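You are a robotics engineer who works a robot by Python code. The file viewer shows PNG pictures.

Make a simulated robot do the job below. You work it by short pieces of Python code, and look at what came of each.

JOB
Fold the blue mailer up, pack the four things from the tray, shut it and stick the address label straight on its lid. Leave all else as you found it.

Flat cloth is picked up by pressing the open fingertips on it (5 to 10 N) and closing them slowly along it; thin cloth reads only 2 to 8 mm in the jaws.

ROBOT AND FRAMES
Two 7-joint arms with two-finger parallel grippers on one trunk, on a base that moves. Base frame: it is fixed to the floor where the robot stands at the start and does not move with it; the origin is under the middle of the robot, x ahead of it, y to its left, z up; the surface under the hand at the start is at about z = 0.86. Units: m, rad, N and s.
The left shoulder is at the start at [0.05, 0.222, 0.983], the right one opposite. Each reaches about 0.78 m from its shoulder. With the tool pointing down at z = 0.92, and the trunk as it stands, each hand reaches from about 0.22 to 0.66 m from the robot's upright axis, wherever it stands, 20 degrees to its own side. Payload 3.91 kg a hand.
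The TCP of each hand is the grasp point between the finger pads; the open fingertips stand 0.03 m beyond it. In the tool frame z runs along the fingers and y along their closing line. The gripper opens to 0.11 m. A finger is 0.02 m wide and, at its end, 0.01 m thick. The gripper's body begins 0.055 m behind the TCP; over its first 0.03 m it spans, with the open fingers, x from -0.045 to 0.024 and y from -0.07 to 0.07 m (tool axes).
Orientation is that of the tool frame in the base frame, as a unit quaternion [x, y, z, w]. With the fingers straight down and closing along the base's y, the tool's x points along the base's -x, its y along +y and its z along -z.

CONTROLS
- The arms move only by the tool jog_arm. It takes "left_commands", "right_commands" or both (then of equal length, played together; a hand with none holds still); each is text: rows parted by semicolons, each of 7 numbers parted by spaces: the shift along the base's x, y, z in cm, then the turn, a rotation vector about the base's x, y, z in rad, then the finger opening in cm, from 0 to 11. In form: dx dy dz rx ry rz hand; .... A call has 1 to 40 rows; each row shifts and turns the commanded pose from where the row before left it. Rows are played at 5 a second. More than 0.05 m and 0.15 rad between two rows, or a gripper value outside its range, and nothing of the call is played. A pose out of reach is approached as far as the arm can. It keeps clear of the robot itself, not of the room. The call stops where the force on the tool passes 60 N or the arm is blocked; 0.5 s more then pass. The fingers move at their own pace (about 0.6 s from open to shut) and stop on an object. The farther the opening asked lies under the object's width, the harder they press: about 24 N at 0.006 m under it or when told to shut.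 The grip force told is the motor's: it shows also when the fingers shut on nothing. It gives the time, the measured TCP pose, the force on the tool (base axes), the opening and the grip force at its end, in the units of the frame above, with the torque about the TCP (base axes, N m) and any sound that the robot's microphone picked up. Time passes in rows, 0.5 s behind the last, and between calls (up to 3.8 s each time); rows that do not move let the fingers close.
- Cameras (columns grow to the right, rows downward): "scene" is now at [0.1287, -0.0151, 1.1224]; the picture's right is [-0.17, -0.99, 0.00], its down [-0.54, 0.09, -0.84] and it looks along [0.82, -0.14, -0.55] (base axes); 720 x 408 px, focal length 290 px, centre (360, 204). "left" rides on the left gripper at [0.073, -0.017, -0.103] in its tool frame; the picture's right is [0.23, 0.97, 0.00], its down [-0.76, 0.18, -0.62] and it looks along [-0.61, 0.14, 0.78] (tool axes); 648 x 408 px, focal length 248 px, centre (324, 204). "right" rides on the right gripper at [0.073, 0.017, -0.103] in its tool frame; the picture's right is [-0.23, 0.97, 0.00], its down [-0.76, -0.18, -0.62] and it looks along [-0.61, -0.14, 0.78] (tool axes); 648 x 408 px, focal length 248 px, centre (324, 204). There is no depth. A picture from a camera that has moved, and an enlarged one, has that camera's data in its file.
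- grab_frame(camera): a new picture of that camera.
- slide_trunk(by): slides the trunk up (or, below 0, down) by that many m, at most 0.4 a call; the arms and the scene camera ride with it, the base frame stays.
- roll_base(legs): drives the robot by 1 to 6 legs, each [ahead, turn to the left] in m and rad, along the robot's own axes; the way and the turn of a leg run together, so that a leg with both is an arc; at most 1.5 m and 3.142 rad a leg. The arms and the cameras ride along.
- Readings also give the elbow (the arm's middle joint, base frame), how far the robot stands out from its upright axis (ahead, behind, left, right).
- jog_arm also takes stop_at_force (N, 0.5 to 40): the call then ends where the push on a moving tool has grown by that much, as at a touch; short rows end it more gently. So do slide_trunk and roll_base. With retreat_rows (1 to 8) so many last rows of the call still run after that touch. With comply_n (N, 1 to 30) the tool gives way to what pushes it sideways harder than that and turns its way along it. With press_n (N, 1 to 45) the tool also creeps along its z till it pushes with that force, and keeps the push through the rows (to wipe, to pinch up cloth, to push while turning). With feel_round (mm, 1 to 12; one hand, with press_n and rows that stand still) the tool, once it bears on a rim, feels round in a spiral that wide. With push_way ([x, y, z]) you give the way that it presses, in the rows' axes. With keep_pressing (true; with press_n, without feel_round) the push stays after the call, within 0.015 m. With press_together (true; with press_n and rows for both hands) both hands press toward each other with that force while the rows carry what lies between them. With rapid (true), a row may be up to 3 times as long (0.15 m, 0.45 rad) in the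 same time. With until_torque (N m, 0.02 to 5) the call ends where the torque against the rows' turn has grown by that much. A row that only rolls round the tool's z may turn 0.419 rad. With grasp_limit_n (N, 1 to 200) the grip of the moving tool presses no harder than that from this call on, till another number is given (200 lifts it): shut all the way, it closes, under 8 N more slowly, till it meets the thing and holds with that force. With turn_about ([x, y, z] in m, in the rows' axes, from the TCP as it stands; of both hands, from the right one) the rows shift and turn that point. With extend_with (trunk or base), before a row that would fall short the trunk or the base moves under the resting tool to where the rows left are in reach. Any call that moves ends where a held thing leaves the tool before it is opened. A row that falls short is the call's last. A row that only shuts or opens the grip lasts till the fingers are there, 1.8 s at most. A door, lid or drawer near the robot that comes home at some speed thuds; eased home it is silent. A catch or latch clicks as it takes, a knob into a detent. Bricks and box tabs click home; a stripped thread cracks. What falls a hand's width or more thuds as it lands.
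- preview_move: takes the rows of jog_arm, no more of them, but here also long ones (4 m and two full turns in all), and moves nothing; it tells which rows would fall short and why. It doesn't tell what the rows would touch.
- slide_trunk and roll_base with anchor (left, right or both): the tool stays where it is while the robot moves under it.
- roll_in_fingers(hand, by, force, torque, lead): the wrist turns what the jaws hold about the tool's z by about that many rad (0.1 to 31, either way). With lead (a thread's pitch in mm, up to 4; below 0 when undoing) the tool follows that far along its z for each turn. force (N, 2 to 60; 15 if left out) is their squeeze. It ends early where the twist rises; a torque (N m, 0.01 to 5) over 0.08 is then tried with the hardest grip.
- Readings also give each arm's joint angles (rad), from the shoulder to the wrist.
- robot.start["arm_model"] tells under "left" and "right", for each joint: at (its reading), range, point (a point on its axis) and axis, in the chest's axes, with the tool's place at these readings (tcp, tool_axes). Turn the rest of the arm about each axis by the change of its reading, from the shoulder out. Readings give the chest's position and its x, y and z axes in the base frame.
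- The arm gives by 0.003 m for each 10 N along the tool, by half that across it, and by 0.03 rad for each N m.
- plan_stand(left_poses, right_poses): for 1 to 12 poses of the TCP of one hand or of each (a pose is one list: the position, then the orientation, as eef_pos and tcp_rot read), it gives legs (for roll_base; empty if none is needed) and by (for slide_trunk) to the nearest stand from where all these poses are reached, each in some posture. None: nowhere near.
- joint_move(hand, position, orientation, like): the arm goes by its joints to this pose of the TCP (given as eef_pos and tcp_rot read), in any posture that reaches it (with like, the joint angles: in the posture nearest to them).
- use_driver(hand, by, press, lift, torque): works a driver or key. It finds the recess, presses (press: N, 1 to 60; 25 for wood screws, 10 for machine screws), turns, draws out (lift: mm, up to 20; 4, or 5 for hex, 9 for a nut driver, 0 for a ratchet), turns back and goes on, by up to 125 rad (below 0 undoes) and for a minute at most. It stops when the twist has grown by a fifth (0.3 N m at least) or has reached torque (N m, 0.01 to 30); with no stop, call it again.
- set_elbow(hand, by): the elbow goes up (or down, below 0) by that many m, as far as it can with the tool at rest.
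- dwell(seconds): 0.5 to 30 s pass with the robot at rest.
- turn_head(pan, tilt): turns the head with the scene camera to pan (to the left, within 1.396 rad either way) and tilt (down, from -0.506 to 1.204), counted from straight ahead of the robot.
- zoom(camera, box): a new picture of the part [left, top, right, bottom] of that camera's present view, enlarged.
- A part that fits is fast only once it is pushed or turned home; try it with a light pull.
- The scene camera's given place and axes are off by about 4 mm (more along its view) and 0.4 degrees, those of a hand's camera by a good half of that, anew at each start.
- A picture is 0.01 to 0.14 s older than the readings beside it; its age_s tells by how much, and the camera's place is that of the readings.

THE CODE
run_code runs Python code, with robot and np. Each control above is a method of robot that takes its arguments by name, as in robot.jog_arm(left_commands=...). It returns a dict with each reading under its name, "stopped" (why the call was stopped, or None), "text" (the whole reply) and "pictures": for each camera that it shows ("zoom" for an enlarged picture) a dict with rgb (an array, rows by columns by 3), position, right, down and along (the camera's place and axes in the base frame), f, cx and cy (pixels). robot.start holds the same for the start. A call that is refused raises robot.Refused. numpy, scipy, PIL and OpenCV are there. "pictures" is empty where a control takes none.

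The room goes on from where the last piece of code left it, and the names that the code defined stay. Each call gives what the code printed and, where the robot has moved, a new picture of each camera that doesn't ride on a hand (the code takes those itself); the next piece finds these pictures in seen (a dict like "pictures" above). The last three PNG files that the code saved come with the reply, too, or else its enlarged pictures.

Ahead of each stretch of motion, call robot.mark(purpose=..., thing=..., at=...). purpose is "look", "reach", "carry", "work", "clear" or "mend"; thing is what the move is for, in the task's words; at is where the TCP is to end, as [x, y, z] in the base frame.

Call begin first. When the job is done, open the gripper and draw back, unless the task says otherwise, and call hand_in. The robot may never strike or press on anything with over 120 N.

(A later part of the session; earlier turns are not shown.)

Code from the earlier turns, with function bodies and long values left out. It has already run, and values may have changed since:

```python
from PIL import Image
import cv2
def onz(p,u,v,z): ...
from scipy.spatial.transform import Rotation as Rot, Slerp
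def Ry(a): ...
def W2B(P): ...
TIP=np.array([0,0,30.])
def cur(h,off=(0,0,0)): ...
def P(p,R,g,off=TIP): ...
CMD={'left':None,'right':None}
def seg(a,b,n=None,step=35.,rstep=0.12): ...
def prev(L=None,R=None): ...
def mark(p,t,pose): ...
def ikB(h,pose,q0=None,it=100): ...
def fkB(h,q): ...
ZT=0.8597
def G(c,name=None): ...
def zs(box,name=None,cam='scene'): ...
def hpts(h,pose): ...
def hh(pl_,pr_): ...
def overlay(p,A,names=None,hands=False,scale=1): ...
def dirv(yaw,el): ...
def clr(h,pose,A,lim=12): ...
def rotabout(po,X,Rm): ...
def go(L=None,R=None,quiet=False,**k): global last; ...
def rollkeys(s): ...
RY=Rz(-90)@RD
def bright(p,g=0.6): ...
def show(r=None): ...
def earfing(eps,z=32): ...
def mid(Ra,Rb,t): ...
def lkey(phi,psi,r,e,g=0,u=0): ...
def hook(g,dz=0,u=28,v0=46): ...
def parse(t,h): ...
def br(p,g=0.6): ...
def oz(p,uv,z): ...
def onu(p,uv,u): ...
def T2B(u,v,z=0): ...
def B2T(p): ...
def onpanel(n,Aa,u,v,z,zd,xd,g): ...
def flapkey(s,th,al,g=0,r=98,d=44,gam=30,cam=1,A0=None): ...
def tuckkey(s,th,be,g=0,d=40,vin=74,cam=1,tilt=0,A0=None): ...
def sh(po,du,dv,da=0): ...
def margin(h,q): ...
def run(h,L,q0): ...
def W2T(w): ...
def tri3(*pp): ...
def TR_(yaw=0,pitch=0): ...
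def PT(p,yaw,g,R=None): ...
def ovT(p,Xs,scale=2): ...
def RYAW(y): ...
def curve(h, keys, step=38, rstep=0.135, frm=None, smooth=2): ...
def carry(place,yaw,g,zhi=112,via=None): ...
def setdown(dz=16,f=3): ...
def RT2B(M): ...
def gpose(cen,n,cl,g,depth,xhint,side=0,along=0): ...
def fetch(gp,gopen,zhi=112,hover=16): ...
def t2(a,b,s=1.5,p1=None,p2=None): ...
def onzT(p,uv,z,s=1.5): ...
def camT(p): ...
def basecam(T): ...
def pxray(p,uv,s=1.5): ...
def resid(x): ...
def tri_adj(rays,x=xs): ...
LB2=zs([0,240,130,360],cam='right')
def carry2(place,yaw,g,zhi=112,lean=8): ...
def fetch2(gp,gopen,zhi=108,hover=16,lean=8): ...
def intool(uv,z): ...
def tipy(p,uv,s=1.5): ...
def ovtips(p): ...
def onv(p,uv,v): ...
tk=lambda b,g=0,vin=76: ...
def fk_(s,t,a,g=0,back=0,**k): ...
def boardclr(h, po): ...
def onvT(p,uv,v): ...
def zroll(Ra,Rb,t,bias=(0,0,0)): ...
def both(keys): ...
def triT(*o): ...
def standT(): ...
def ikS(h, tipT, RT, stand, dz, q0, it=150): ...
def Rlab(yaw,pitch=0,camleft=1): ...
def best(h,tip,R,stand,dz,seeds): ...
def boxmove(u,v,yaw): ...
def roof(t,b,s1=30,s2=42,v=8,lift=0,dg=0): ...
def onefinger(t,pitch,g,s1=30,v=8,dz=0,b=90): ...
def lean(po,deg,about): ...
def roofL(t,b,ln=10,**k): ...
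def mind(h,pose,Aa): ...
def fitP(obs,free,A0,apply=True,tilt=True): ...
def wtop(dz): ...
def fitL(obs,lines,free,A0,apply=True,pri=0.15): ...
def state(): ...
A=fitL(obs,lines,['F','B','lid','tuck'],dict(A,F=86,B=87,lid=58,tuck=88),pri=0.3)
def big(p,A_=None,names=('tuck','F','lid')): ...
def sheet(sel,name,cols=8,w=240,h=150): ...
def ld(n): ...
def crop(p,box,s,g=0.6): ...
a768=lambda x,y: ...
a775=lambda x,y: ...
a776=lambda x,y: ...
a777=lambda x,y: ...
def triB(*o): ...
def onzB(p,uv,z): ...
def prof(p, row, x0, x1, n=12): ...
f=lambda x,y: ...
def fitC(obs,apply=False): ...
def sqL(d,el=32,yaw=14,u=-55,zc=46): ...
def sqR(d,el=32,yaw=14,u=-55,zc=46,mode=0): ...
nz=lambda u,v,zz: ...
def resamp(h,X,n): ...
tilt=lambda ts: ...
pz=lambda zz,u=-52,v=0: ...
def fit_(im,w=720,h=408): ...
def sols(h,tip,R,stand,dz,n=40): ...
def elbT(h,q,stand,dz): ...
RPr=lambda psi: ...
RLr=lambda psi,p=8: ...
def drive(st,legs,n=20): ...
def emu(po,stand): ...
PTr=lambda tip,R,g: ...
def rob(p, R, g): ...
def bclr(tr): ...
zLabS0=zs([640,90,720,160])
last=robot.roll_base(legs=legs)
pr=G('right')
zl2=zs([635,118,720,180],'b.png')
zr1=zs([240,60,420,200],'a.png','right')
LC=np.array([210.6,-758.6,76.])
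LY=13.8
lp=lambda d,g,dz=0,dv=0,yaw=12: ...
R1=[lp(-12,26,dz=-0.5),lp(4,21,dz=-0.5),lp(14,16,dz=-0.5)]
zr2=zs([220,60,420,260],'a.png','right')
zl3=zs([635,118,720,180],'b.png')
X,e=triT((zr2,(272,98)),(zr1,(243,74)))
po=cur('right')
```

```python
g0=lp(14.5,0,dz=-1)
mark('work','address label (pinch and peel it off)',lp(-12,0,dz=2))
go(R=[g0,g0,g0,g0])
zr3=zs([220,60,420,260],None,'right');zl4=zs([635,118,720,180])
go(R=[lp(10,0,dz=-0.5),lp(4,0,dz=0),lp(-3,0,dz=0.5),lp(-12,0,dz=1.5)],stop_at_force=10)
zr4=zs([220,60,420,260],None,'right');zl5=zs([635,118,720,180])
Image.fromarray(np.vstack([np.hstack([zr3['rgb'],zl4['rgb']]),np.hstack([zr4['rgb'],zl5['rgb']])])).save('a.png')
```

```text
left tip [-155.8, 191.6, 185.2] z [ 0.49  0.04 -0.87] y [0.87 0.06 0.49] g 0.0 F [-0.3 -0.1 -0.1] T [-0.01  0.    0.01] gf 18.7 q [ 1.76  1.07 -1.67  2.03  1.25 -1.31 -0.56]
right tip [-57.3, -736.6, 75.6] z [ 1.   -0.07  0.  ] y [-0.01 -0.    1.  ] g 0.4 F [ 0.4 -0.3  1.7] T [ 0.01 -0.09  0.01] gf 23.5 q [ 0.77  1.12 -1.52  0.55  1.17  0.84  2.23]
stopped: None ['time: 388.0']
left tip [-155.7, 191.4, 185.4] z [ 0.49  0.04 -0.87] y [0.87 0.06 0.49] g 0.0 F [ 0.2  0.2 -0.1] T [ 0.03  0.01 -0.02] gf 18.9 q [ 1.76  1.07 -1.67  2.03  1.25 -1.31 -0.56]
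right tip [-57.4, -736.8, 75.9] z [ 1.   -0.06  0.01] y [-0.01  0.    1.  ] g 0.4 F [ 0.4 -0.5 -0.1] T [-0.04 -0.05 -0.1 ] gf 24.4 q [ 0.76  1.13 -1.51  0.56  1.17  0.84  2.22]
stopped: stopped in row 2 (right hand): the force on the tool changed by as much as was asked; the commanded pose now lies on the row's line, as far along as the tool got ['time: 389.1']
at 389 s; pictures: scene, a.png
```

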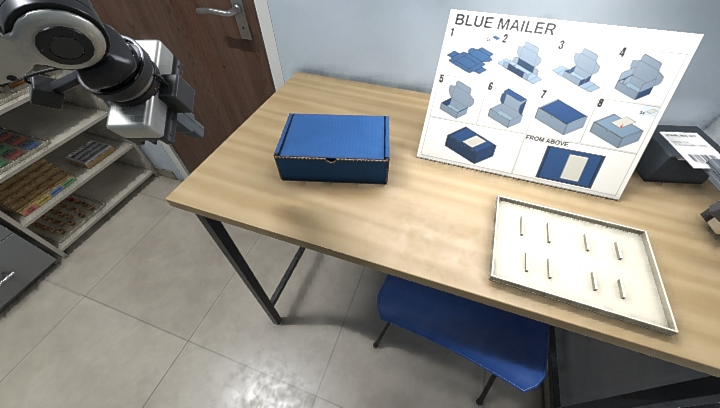

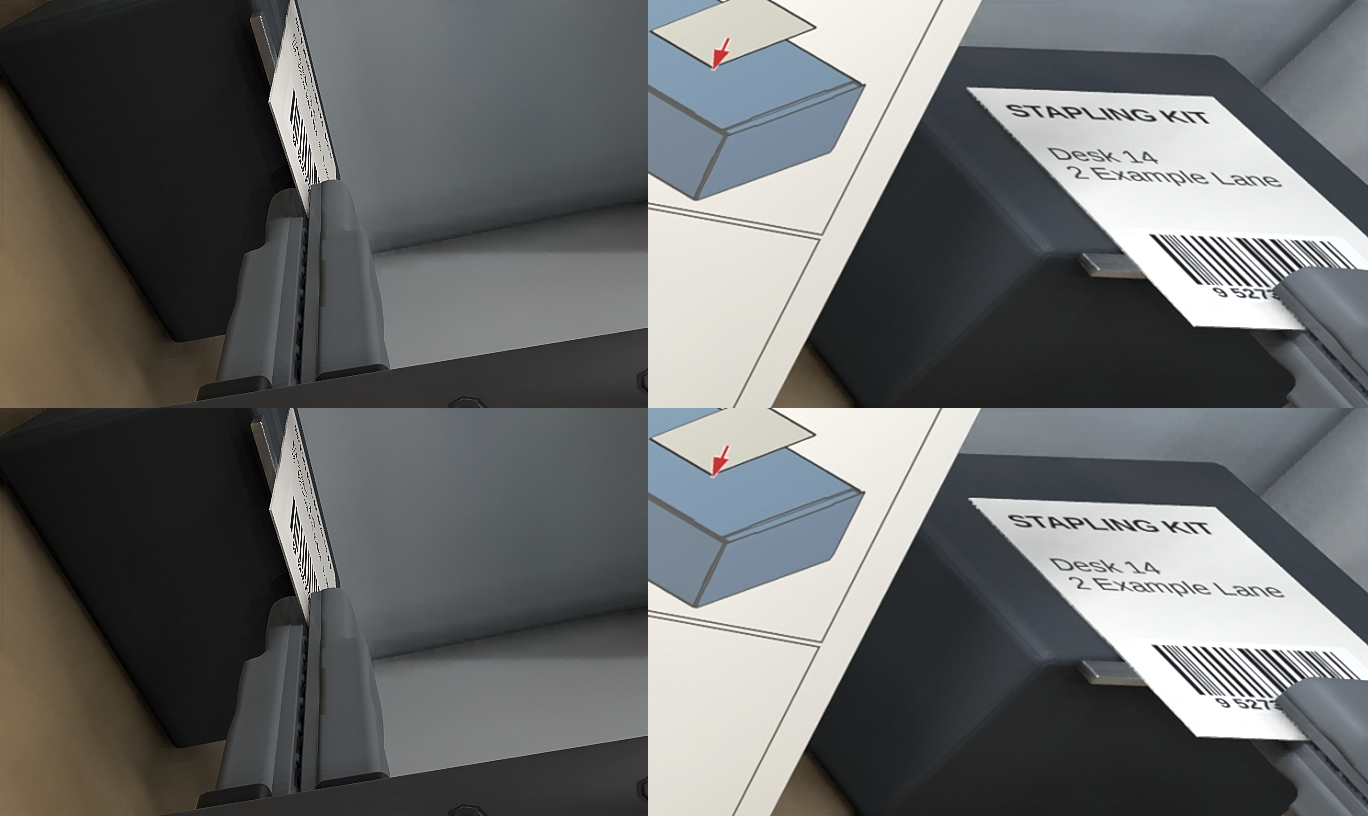

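```python
b0=CMD['right'];b0=(b0[0],g0[1],0.)
FE=T2B(*(LC+114*dirv(LY,0)+[0,0,-1]));axl=RT2B(np.eye(3))@dirv(LY+90,0)
peel=lambda a:rotabout(b0,FE,Rot.from_rotvec(axl*np.radians(a)).as_matrix())
R2=[peel(a) for a in(1.5,3,5,7,9,12)]
print([np.round(B2T(w[0]+w[1]@TIP),1).tolist() for w in R2])
mark('work','address label (peel it up)',R2[-1])
go(R=R2,stop_at_force=7)
zr4=zs([220,0,420,260],None,'right');zl5=zs([625,108,720,180])
Image.fromarray(np.hstack([zr4['rgb'],zl5['rgb']])).save('a.png')
```

```text
[[223.0, -756.3, 78.4], [223.2, -756.3, 81.0], [223.4, -756.2, 84.5], [223.8, -756.1, 88.1], [224.3, -756.0, 91.6], [225.3, -755.7, 96.8]]
left tip [-155.7, 191.4, 185.3] z [ 0.49  0.04 -0.87] y [0.87 0.06 0.49] g 0.0 F [-0.1  0.4  0.5] T [ 0.02  0.03 -0.01] gf 18.5 q [ 1.76  1.07 -1.67  2.03  1.25 -1.31 -0.56]
right tip [-55.2, -738.1, 95.0] z [ 0.97 -0.07 -0.21] y [ 0.21 -0.01  0.98] g 0.4 F [-0.2 -0.2  0. ] T [0.01 0.02 0.01] gf 24.5 q [ 0.96  1.32 -1.59  0.86  0.94  0.52  2.36]
stopped: None ['time: 390.9']
at 391 s; pictures: scene, a.png
```

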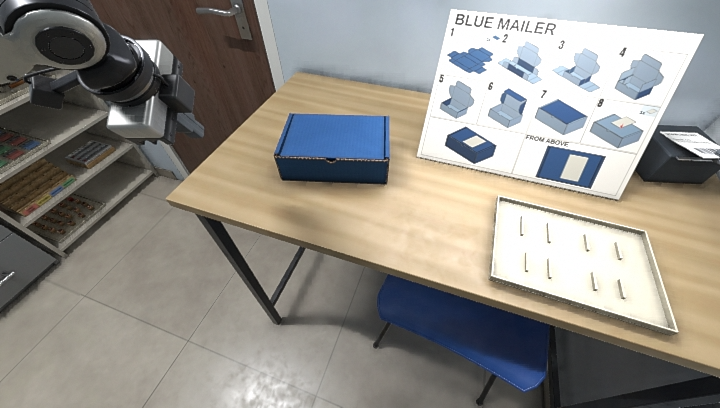

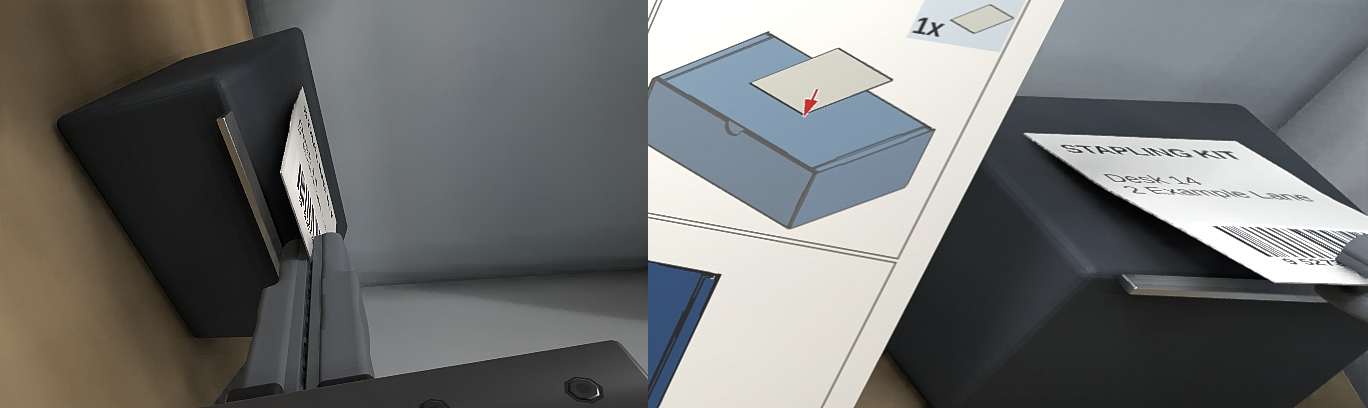

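```python
b1=CMD['right'];ax=RT2B(np.eye(3))@dirv(LY,0)
mv=lambda b,d,dz:(b[0]+ax*d+[0,0,dz],b[1],0.)
R3=[mv(b1,1,6),mv(b1,2.5,13),mv(b1,3.5,20),mv(b1,3,27),mv(b1,0,35),mv(b1,-5,44)]
mark('work','address label (peel it up)',R3[-1])
go(R=R3,stop_at_force=6)
zr4=zs([180,0,420,260],None,'right');zl5=zs([625,98,720,180])
Image.fromarray(np.hstack([zr4['rgb'],zl5['rgb']])).save('a.png')
```

```text
left tip [-155.7, 191.5, 185.3] z [ 0.49  0.04 -0.87] y [0.87 0.06 0.49] g 0.0 F [ 0.7 -0.4  0.3] T [ 0.02 -0.05  0.01] gf 19.0 q [ 1.76  1.07 -1.67  2.03  1.25 -1.31 -0.56]
right tip [-60.0, -735.7, 140.0] z [ 0.98 -0.07 -0.21] y [ 0.21 -0.01  0.98] g 0.4 F [-0.3 -0.3 -0.4] T [ 0.03 -0.01 -0.01] gf 23.6 q [ 1.05  1.44 -1.58  1.01  0.83  0.42  2.43]
stopped: None ['time: 393.6']
at 394 s; pictures: scene, a.png
```

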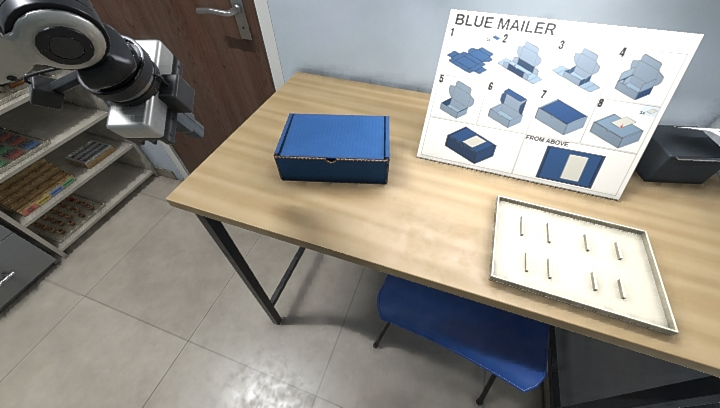

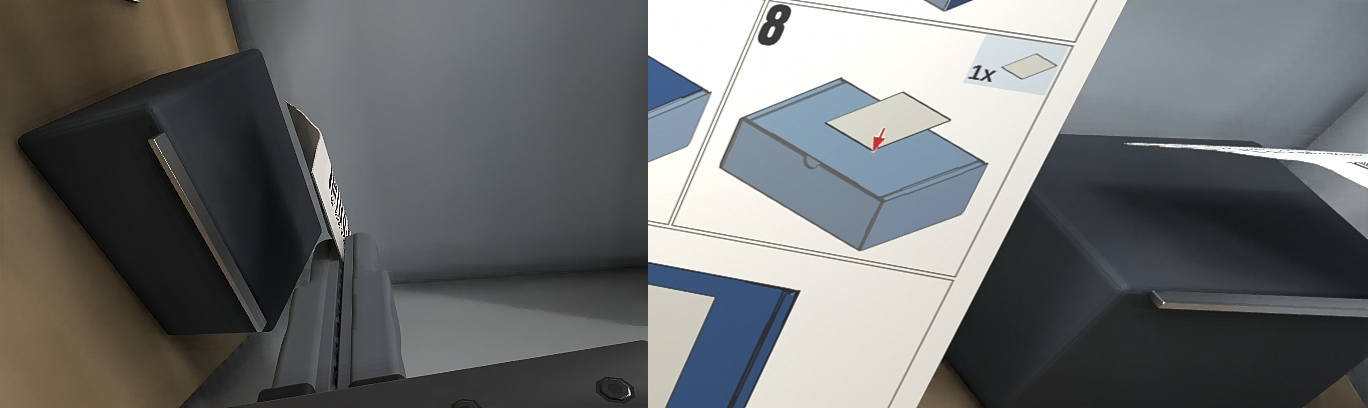

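```python
prelay=P([-36,-20,140],Rlab(-1.8,0),0)
kr=[PTr([130,-750,158],Rlab(12,9),0),PTr([25,-735,168],Rlab(12,5),0),PTr([5,-450,172],Rlab(13,3),0),PTr([10,-200,165],Rlab(13.5,1),0),prelay]
R4=curve('right',kr,step=44)
waitL=P([45,75,140],Ry(-35)@RY,0)
L4=curve('left',[P([-60,170,190],mid(CMD['left'][1],waitL[1],0.5),0),waitL],step=20)
n=len(R4);L4=resamp('left',L4,n)
LP=np.array([[x,y,zz] for x in(-40,40) for y,zz in((0,15),(-5,70),(-15,125),(-45,115))])
q=None;ql=None
for w,l in zip(R4,L4):
    q,e=ikB('right',w,q);ql,el=ikB('left',l,ql);pts_=np.array([B2T(x) for x in fkB('right',q)[2]]);hp=np.vstack([[B2T(x) for x in X] for X in hpts('right',w).values()])
    T=np.array([B2T(w[0]+w[1]@x) for x in LP]);bd=np.sqrt(np.maximum(142+T[:,2]*.25-T[:,0],0)**2+np.maximum(T[:,1]+205,0)**2+np.maximum(-641-T[:,1],0)**2).min()
    print(np.round(B2T(w[0]+w[1]@TIP)),np.round(q,2),'elb',np.round(pts_[3]),'minv',round(hp[:,1].min()),'lab/board',round(bd),'lab z',round(T[:,2].min()),hh(l,w)[0],round(el,4))
print(np.round(ql,2));prev(L4,R4)
```

```text
[ 178. -754.  149.] [ 0.94  1.59 -1.53  1.25  1.11  0.44  2.14] elb [-280. -763.  335.] minv -850 lab/board 55 lab z 89 760 0.0001
[ 136. -750.  156.] [ 0.91  1.73 -1.57  1.45  1.33  0.52  1.94] elb [-310. -772.  358.] minv -846 lab/board 51 lab z 98 745 0.0002
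[  94. -745.  161.] [ 0.9   1.84 -1.65  1.61  1.44  0.61  1.81] elb [-338. -777.  379.] minv -841 lab/board 46 lab z 105 731 0.0002
[  55. -732.  165.] [ 0.9   1.94 -1.72  1.77  1.52  0.7   1.69] elb [-361. -777.  394.] minv -828 lab/board 51 lab z 111 712 0.0002
[  33. -696.  168.] [ 0.93  1.98 -1.77  1.94  1.64  0.74  1.5 ] elb [-374. -778.  399.] minv -793 lab/board 62 lab z 115 674 0.0002
[  23. -654.  169.] [ 0.95  1.98 -1.79  2.08  1.78  0.76  1.29] elb [-375. -778.  396.] minv -752 lab/board 65 lab z 117 631 0.0002
[  16. -612.  170.] [ 0.97  1.93 -1.8   2.2   1.94  0.81  1.07] elb [-365. -779.  388.] minv -710 lab/board 63 lab z 119 587 0.0002
[  13. -569.  170.] [ 0.97  1.86 -1.79  2.29  2.08  0.89  0.88] elb [-346. -778.  375.] minv -668 lab/board 66 lab z 120 543 0.0
[  11. -526.  171.] [ 0.98  1.75 -1.78  2.36  2.21  0.99  0.7 ] elb [-319. -775.  357.] minv -625 lab/board 68 lab z 120 498 0.0
[   9. -483.  171.] [ 0.99  1.61 -1.77  2.41  2.31  1.12  0.54] elb [-286. -765.  334.] minv -583 lab/board 70 lab z 121 452 0.0
[   8. -440.  171.] [ 1.    1.44 -1.76  2.43  2.39  1.25  0.42] elb [-248. -746.  308.] minv -541 lab/board 71 lab z 121 407 0.0
[   7. -397.  170.] [ 1.01  1.26 -1.74  2.41  2.46  1.38  0.31] elb [-212. -717.  281.] minv -498 lab/board 72 lab z 121 362 0.0
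[   7. -355.  169.] [ 1.02  1.08 -1.72  2.37  2.51  1.49  0.23] elb [-180. -681.  257.] minv -456 lab/board 72 lab z 121 317 0.0
[   8. -312.  168.] [ 1.02  0.91 -1.7   2.3   2.54  1.57  0.17] elb [-156. -640.  237.] minv -413 lab/board 71 lab z 120 274 0.0
[  10. -269.  166.] [ 1.03  0.75 -1.68  2.2   2.57  1.62  0.13] elb [-140. -597.  221.] minv -370 lab/board 68 lab z 119 232 0.0
[  13. -226.  164.] [ 1.04  0.6  -1.66  2.09  2.59  1.64  0.11] elb [-130. -554.  210.] minv -328 lab/board 64 lab z 117 192 0.0
[  18. -184.  160.] [ 1.04  0.45 -1.64  1.95  2.61  1.63  0.1 ] elb [-127. -513.  202.] minv -286 lab/board 58 lab z 114 158 0.0
[  27. -142.  154.] [ 1.05  0.32 -1.63  1.78  2.62  1.6   0.11] elb [-128. -473.  198.] minv -245 lab/board 67 lab z 109 127 0.0
[  38. -101.  147.] [ 1.06  0.19 -1.62  1.59  2.63  1.54  0.13] elb [-134. -435.  196.] minv -205 lab/board 93 lab z 102 94 0.0
[ 49. -60. 140.] [ 1.06  0.06 -1.62  1.37  2.64  1.46  0.16] elb [-144. -396.  196.] minv -164 lab/board 128 lab z 95 59 0.0
[ 1.58  0.35 -1.68  1.08  1.2  -1.02 -0.77]
preview(20): every row is in reach
at 394 s; pictures: scene
```

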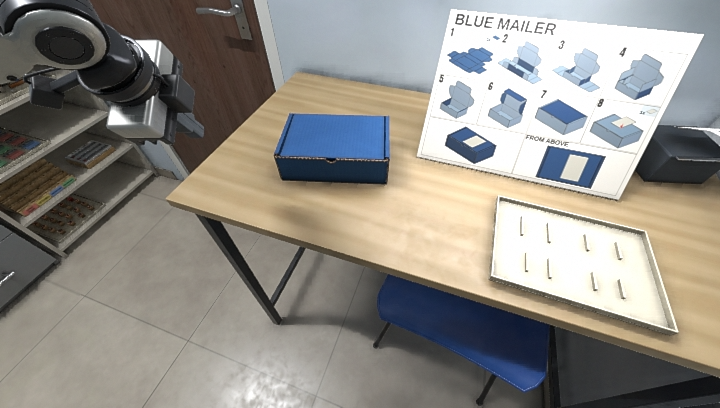

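```python
prelay=P([-36,-20,148],Rlab(-1.8,0),0)
kr[-1]=prelay
R4=curve('right',kr,step=42)
R4=R4[:-1]+seg(R4[-2],R4[-1],n=2)
L4=resamp('left',curve('left',[P([-60,170,190],mid(CMD['left'][1],waitL[1],0.5),0),waitL],step=20),len(R4))
if prev(L4,R4):
    mark('carry','address label',prelay)
    go(L4,R4)
z=zs([265,75,405,185],'z.png');pl=G('left','l.png');pr=G('right','r.png')
```

```text
preview(22): every row is in reach
left tip [46.4, 74.5, 138.8] z [ 0.57 -0.   -0.82] y [0.82 0.   0.57] g 0.0 F [ 0.3 -0.5  0.1] T [-0.02  0.02  0.  ] gf 18.6 q [ 1.58  0.34 -1.67  1.06  1.21 -1.02 -0.78]
right tip [-34.4, -20.5, 148.4] z [ 1.   -0.04 -0.  ] y [ 0. -0.  1.] g 0.4 F [0.  0.4 0.2] T [0.   0.01 0.  ] gf 24.2 q [ 0.95  0.05 -1.44  1.38  2.51  1.4   0.04]
stopped: None ['time: 398.5']
at 399 s; pictures: scene, z.png, l.png, r.png
```

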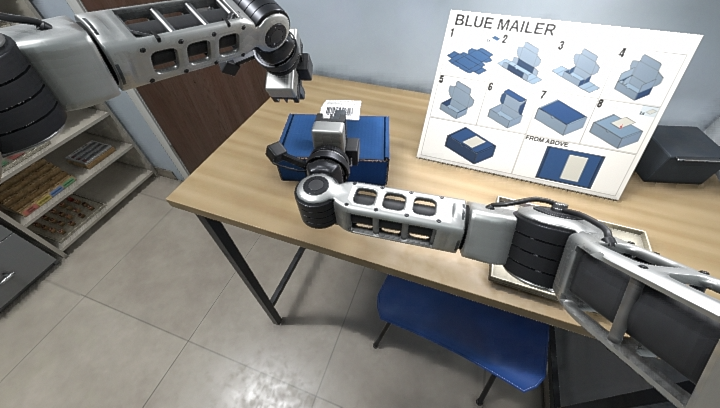

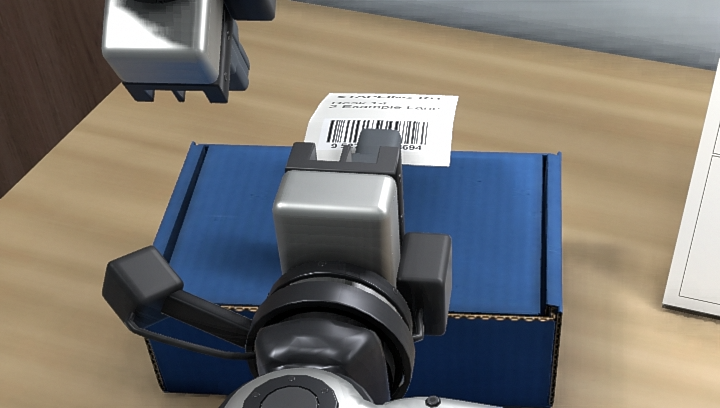

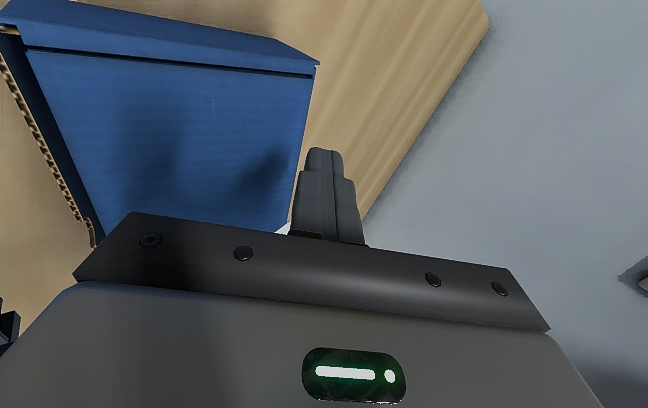

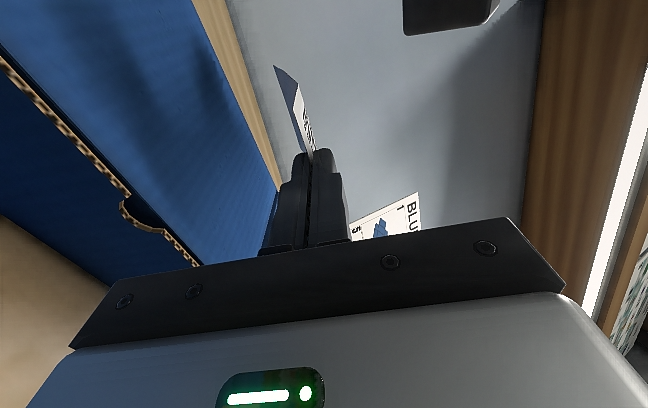

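```python
za=zs([310,92,372,127]);zb=zs([240,50,360,170],None,'right');zc=zs([250,200,330,250],None,'left')
Image.fromarray(cv2.resize(za['rgb'],None,fx=2,fy=2,interpolation=cv2.INTER_CUBIC)).save('a.png')
Image.fromarray(cv2.resize(br(zb,0.6),None,fx=2,fy=2,interpolation=cv2.INTER_CUBIC)).save('b.png')
Image.fromarray(np.hstack([br(zc,0.7)])).save('c.png')
```

```text
at 399 s; pictures: a.png, b.png, c.png
```

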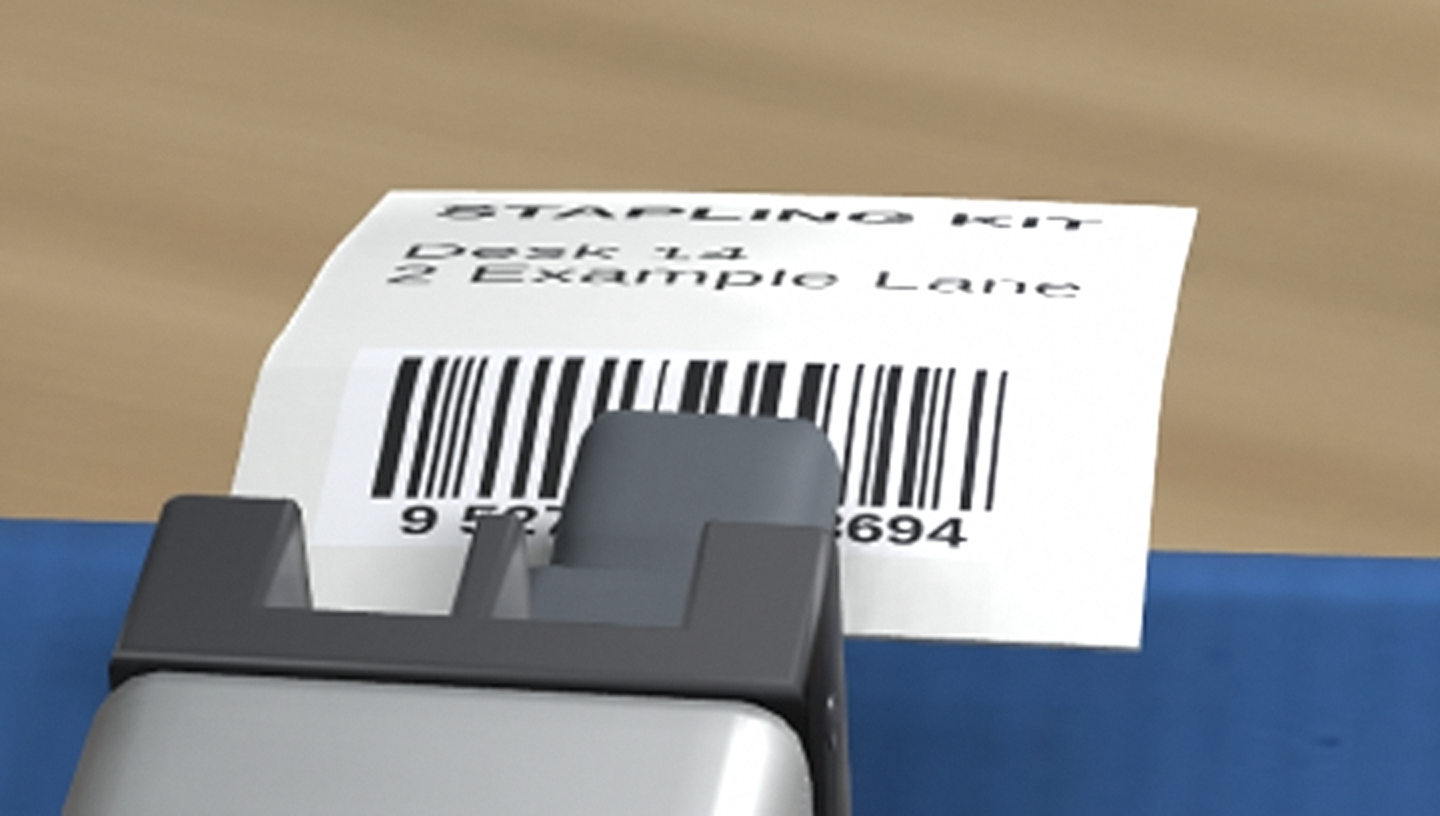

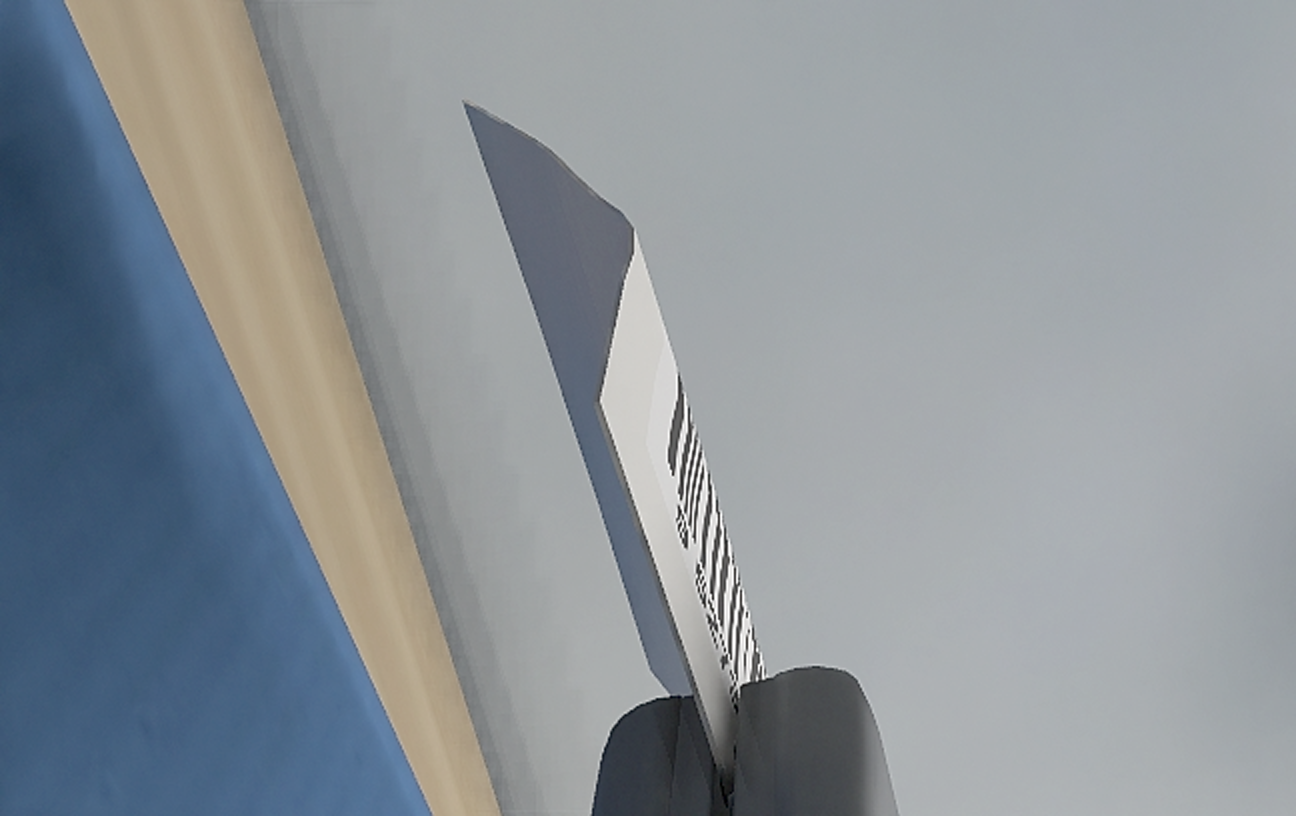

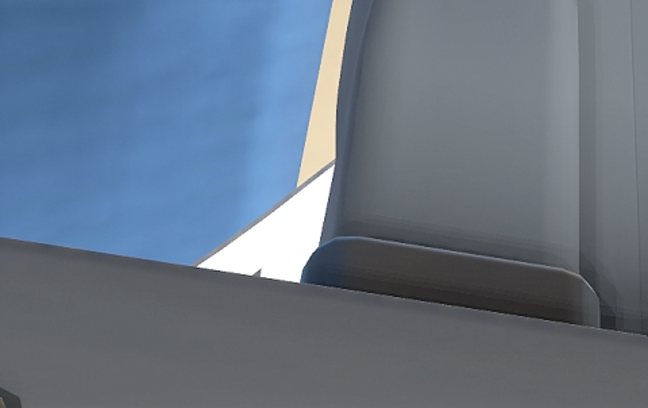

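```python
h2=lambda x,y:(x/2,y/2)
print('FL',triB((za,h2(390,191)),(zb,h2(463,101))))
print('FR',triB((za,h2(1198,208)),(zb,h2(650,671))))
print('k4',triB((za,h2(338,245)),(zb,h2(542,142))))
print('k2',triB((za,h2(268,355)),(zb,h2(634,229))))
for zz in(147.5,148.4,149):print(zz,'NR',onzB(za,h2(1140,648),zz),'near edge',onzB(za,h2(848,637),zz),onzB(za,h2(315,613),zz),'left edge',onzB(za,h2(232,492),zz),'NL',onzB(zb,h2(598,402),zz))
for zz in(122,125,128):print(zz,'FL',onzB(za,h2(390,191),zz),'FR',onzB(za,h2(1198,208),zz))
oS=[(z,(75.5,115.5,76),(191.5,141)),(z,(75.5,-115.5,76),(560.5,151)),(z,(-75.5,-115.5,76),(562,314)),(z,(-75,-115,0.5),(555,404)),(z,(-75,115,0.5),(163,393))]
fitC(oS);fitC([(pl,(75.5,115.5,76),(319.5,63.5))]+oS)
Image.fromarray(overlay(dict(z,rgb=br(z)),A,names=['lid','F','oL','oR'],scale=2)).save('a.png')
Image.fromarray(overlay(dict(pl,rgb=br(pl)),A,names=['lid','F','oL','oR'],scale=2)).save('b.png')
print(np.degrees(np.arctan2(cur('right')[1][1,2],cur('right')[1][0,2])))
```

```text
FL (array([ 58.2,  20.8, 120.6]), array([1.6, 1.6]))
FR (array([ 59. , -54.7, 120.3]), array([1.6, 1.6]))
k4 (array([ 27.3,  20.4, 133.6]), array([1.3, 1.3]))
k2 (array([-10.9,  20. , 145.9]), array([1.3, 1.3]))
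147.5 NR [-50.7 -55.1 147.5] near edge [-50.4 -31.7 147.5] [-49.2  11.4 147.5] left edge [-32.3  20.7 147.5] NL [-59.8  22.5 147.5]
148.4 NR [-52.1 -55.2 148.4] near edge [-51.7 -31.9 148.4] [-50.5  11.2 148.4] left edge [-33.7  20.3 148.4] NL [-64.3  24.  148.4]
149 NR [-53.  -55.3 149. ] near edge [-52.6 -32.  149. ] [-51.4  11.  149. ] left edge [-34.6  20.1 149. ] NL [-67.3  25.  149. ]
122 FL [ 58.2  21.8 122. ] FR [ 58.9 -53.9 122. ]
125 FL [ 53.   20.9 125. ] FR [ 53.7 -54.2 125. ]
128 FL [ 47.9  19.9 128. ] FR [ 48.6 -54.5 128. ]
du,dv,da [ 1.2 -0.6  0.3] res [ 1.2  0.1 -1.  -0.4  0.1 -2.  -1.8  2.2  1.7  0.9]
du,dv,da [ 1.5 -0.5  0.2] res [-0.9  0.4  1.1 -0.2 -1.1 -0.5 -0.1 -2.2 -2.   2.   1.6  0.6]
-2.150130295494145
at 399 s; pictures: a.png, b.png
```

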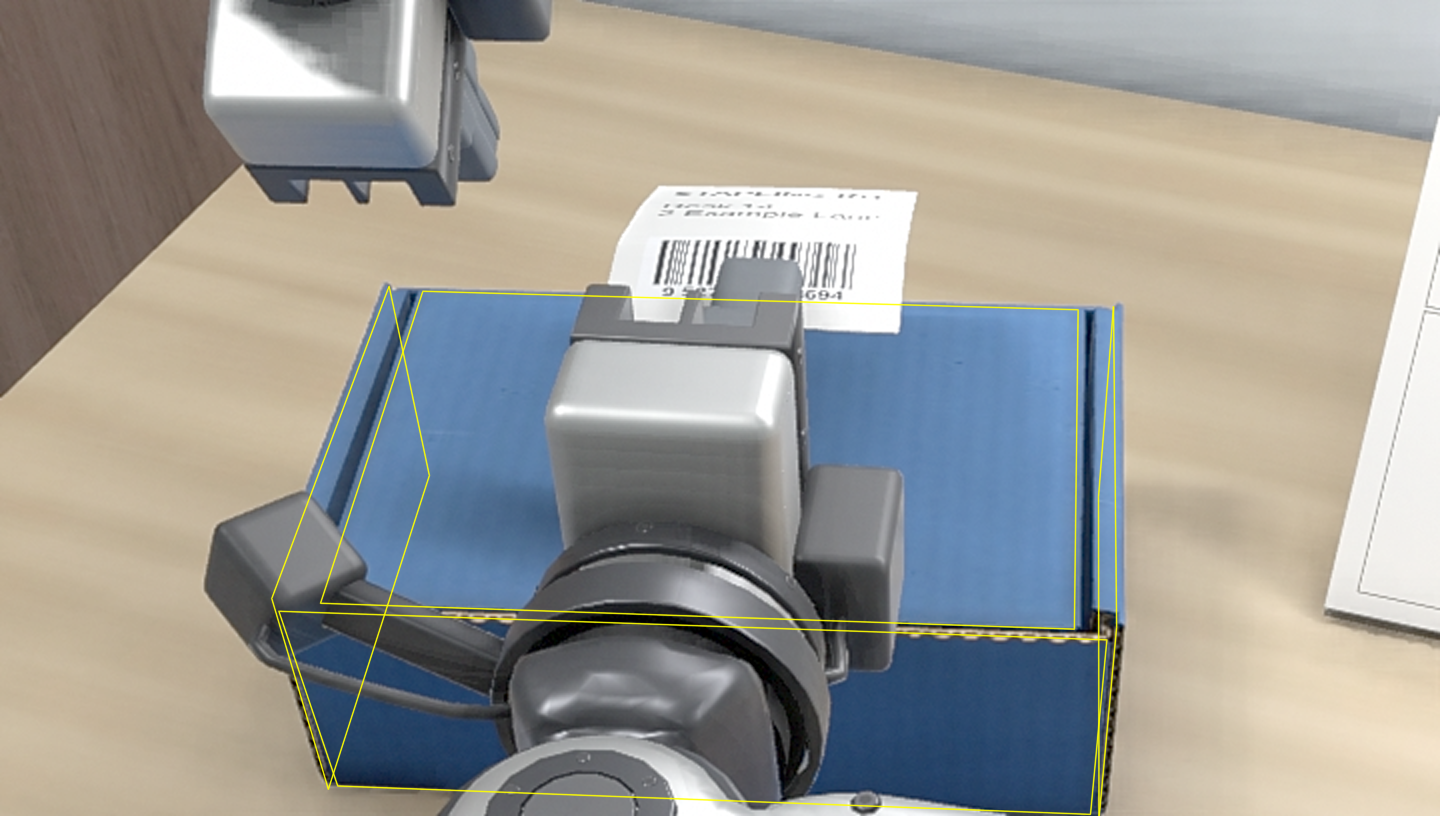

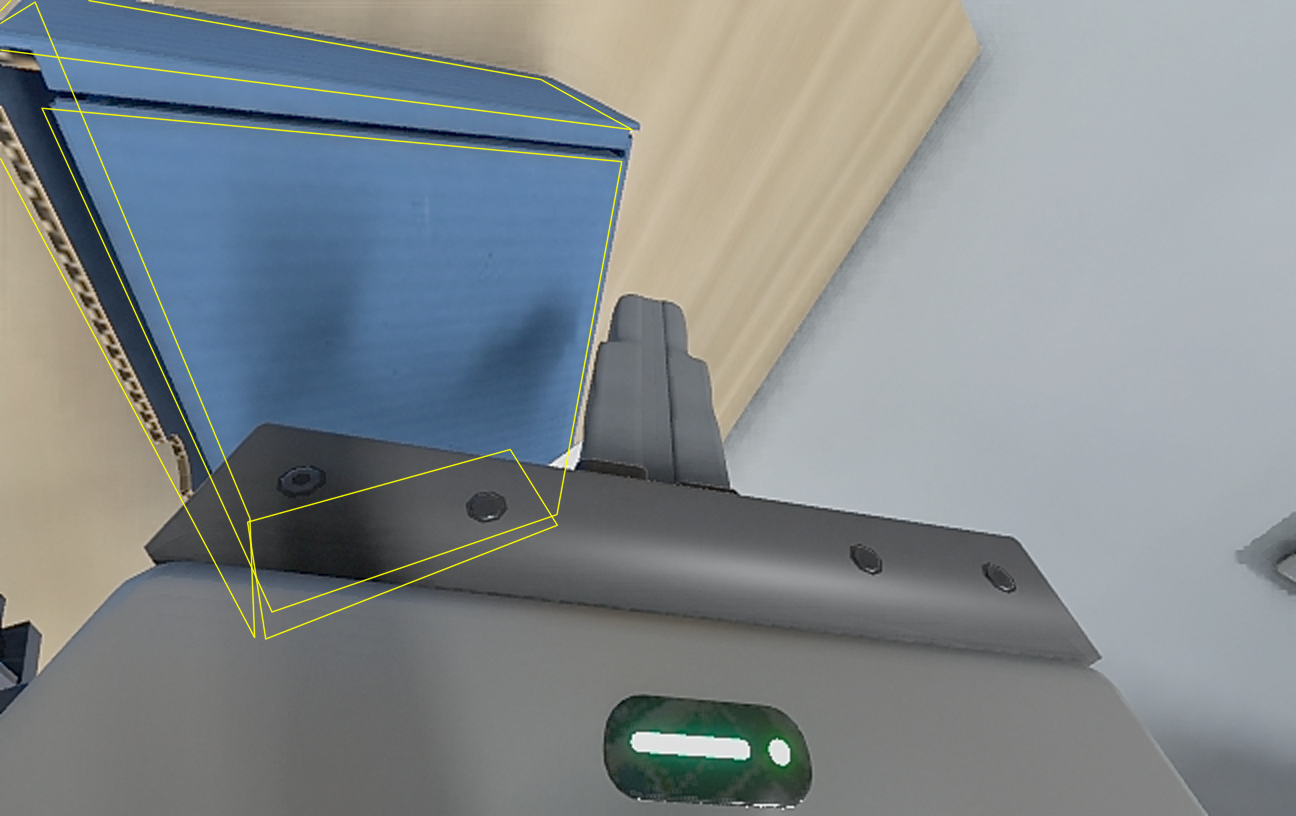

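```python
ly=lambda u,zz,p,g=0,v=-23.2:P([u,v,zz],Rlab(-2.05,p),g)
R5=[ly(-36,130,0,v=-22),ly(-36,114,0),ly(-36,106,0),ly(-36.2,101,0),ly(-36.8,96,1),ly(-37.5,91.5,4),ly(-38.2,87,8)]
for w in R5[-3:]:print(clr('right',w,A,8))
Rq=Ry(-32)@RY
pq=lambda u,v,zz,R=Rq:P([u,v,zz],R,0,off=(0,-10,30))
print([(u,hh(pq(u,-20,75),R5[-1])) for u in(45,30,15,0)])
if prev(R=R5):
    mark('carry','address label',R5[-1])
    go(R=R5)
z=zs([265,95,405,185],'z.png');pl=G('left','l.png');zb=zs([200,40,400,200],None,'right');Image.fromarray(br(zb,0.6)).save('r.png')
```

```text
['f-/F 6']
['f-/F 3', 'f-/lid 7', 'f-/tuck 7']
['f-/F 1', 'f-/lid 5', 'f-/tuck 6']
[(45, (25, 'body', 'f+')), (30, (21, 'body', 'f+')), (15, (14, 'body', 'f+')), (0, (10, 'body', 'body'))]
preview(7): every row is in reach
left tip [46.3, 74.1, 138.9] z [ 0.57 -0.   -0.82] y [0.82 0.   0.57] g 0.0 F [ 0.4 -0.2  0.2] T [-0.01  0.01 -0.02] gf 18.9 q [ 1.58  0.34 -1.67  1.06  1.21 -1.02 -0.78]
right tip [-37.4, -22.4, 85.3] z [ 0.99 -0.04 -0.14] y [ 0.14 -0.01  0.99] g 0.4 F [-0.6  0.1  0.2] T [ 0.    0.   -0.01] gf 24.1 q [ 0.88  0.04 -1.43  1.31  2.57  1.34  0.06]
stopped: None ['time: 400.4']
at 400 s; pictures: scene, z.png, l.png, r.png
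```

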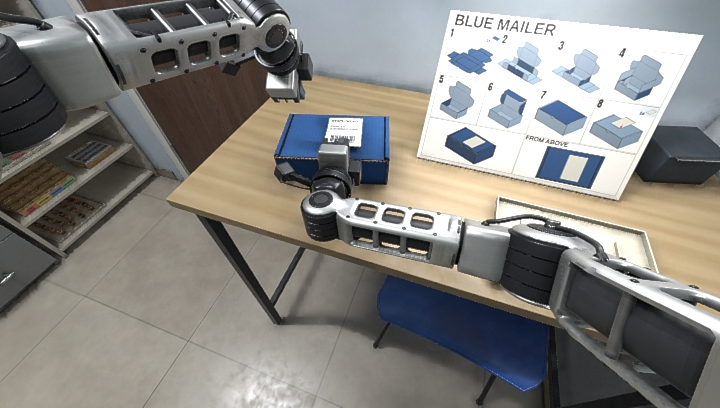

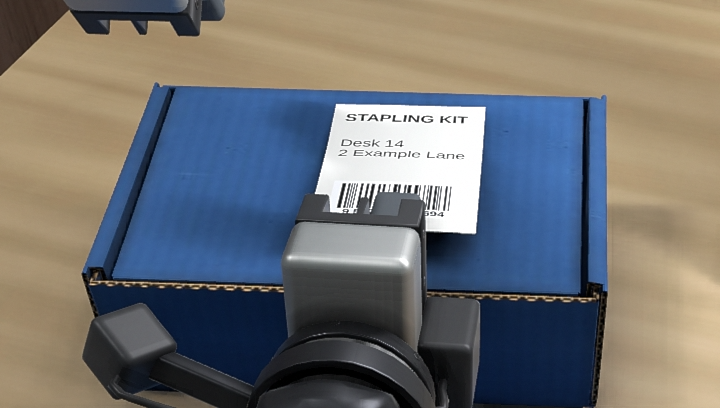

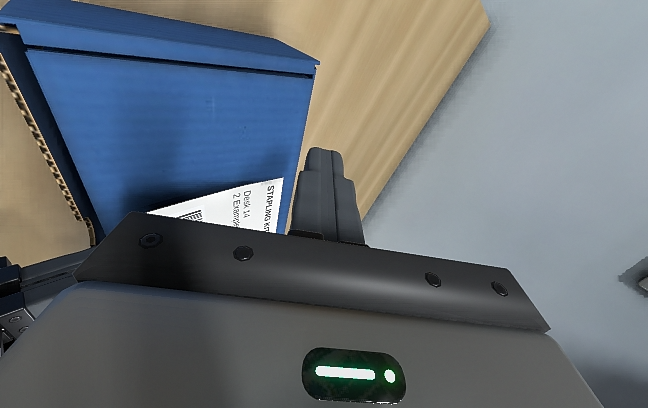

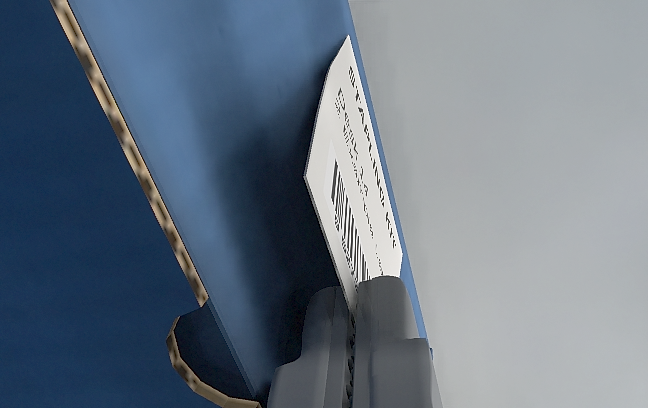

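```python
def edge(p,a,b,w=6,n=24,ch=0):
    # sub-pixel edge line between a and b (strongest step across)
    im=np.asarray(p['rgb']).astype(np.float32)[...,ch];a=np.array(a,float);b=np.array(b,float);d=(b-a)/np.linalg.norm(b-a);nn=np.array([-d[1],d[0]]);out=[]
    ss=np.arange(-w,w+.01,.25)
    for t in np.linspace(0.08,0.92,n):
        X=a+(b-a)*t+ss[:,None]*nn;v=cv2.remap(im,(X[:,0]-.5).astype(np.float32)[None],(X[:,1]-.5).astype(np.float32)[None],cv2.INTER_LINEAR)[0]
        g_=np.abs(np.convolve(np.gradient(v),np.ones(5)/5,'same'));i=g_.argmax();lo,hi=max(i-4,0),min(i+5,len(ss));s_=(ss[lo:hi]*g_[lo:hi]).sum()/g_[lo:hi].sum();out.append(a+(b-a)*t+s_*nn)
    return np.array(out)
def lineB(p,a,b,zf,**k):
    E=edge(p,a,b,**k);X=[]
    for uv in E:
        x=W2B(onz(p,uv[0],uv[1],ZT+zf(0)/1000))
        for _ in range(3):x=W2B(onz(p,uv[0],uv[1],ZT+zf(x[0])/1000))
        X.append(x)
    X=np.array(X);c=X.mean(0);_,_,Vt=np.linalg.svd(X[:,:2]-c[:2]);ang=(np.degrees(np.arctan2(Vt[0,1],Vt[0,0]))+45)%90-45
    return np.round(c,1),round(ang,2),round(np.std((X[:,:2]-c[:2])@Vt[1]),2)
zlid=lambda u:76-(74-u)*0.036
print('far edge',lineB(z,(336,103.5),(485,107),zlid))
print('lid back edge',lineB(z,(180,86),(580,97),lambda u:75.5))
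print('left edge far',lineB(z,(336,104),(329,139),zlid),'right edge far',lineB(z,(485,107),(483,143),zlid))
print('right wall outer',lineB(z,(606,100),(607,290),lambda u:76),'left wall outer',lineB(z,(156,86),(84,270),lambda u:76))
print('near edge',lineB(z,(430,232),(477,233.5),lambda u:87.5))
print('corners',onzB(z,(336,103.5),75.5),onzB(z,(485,107),75.5),onzB(z,(477,233.5),87.5),onzB(pl,(283,178),75.5))
```

```text
far edge (array([ 62.1, -18.1,  75.6]), np.float64(0.6), np.float64(0.14))
lid back edge (array([73.9, -1.2, 75.5]), np.float64(0.03), np.float64(0.13))
left edge far (array([47.1, 19.9, 75. ]), np.float64(-0.35), np.float64(0.06)) right edge far (array([ 47.8, -56.5,  75.1]), np.float64(0.47), np.float64(0.07))
right wall outer (array([  -5.7, -116.9,   76. ]), np.float64(-0.24), np.float64(0.06)) left wall outer (array([ -4.1, 116. ,  76. ]), np.float64(-0.25), np.float64(0.08))
near edge (array([-53.1, -47.9,  87.5]), np.float64(-2.41), np.float64(0.12))
corners [62.1 19.9 75.5] [ 62.8 -56.   75.5] [-53.1 -58.3  87.5] [62.2 18.9 75.5]
at 400 s; pictures: none, as the robot has not moved
```

```python
a=CMD['left'];VC=-18.5
L5=curve('left',[pq(52,15,112),pq(52,VC,95),pq(52,VC,82)],step=30)
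print([hh(w,CMD['right'])[0] for w in L5]);prev(L5+[pq(52,VC,70)]);print(np.round(ikB('left',pq(52,VC,72))[0],2))
mark('work','address label (press its far end on)',pq(52,VC,75))
go(L=L5)
go(L=[pq(52,VC,78),pq(52,VC,75),pq(52,VC,72.5),pq(52,VC,72.5)])
z=zs([265,95,405,185],'z.png');pl=G('left','l.png');zb=zs([200,40,400,200],None,'right');Image.fromarray(br(zb,0.6)).save('r.png')
```

```text
[71, 64, 53, 33]
preview(5): every row is in reach
[ 1.46 -0.03 -1.68  0.62  1.22 -0.97 -0.84]
left tip [61.3, -18.9, 86.3] z [ 0.53 -0.   -0.85] y [0.85 0.   0.53] g 0.0 F [-0.3 -0.8 -0.1] T [-0.06  0.    0.01] gf 19.4 q [ 1.46 -0.04 -1.64  0.61  1.21 -0.99 -0.86]
right tip [-37.4, -22.3, 85.5] z [ 0.99 -0.04 -0.14] y [ 0.14 -0.01  0.99] g 0.4 F [-0.2 -0.1 -0.9] T [0.   0.02 0.02] gf 23.9 q [ 0.88  0.04 -1.43  1.31  2.57  1.34  0.06]
stopped: None ['time: 401.8']
left tip [61.7, -19.0, 80.3] z [ 0.53 -0.   -0.85] y [0.85 0.   0.53] g 0.0 F [-0.8  1.1  6. ] T [0.05 0.02 0.  ] gf 18.6 q [ 1.45 -0.04 -1.64  0.6   1.2  -0.98 -0.86]
right tip [-37.0, -22.5, 85.5] z [ 0.99 -0.04 -0.14] y [ 0.14 -0.01  0.99] g 0.4 F [1.9 1.  0.3] T [-0.08  0.01  0.04] gf 23.9 q [ 0.88  0.04 -1.43  1.31  2.57  1.34  0.06]
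stopped: None ['time: 402.7']
at 403 s; pictures: scene, z.png, l.png, r.png
```

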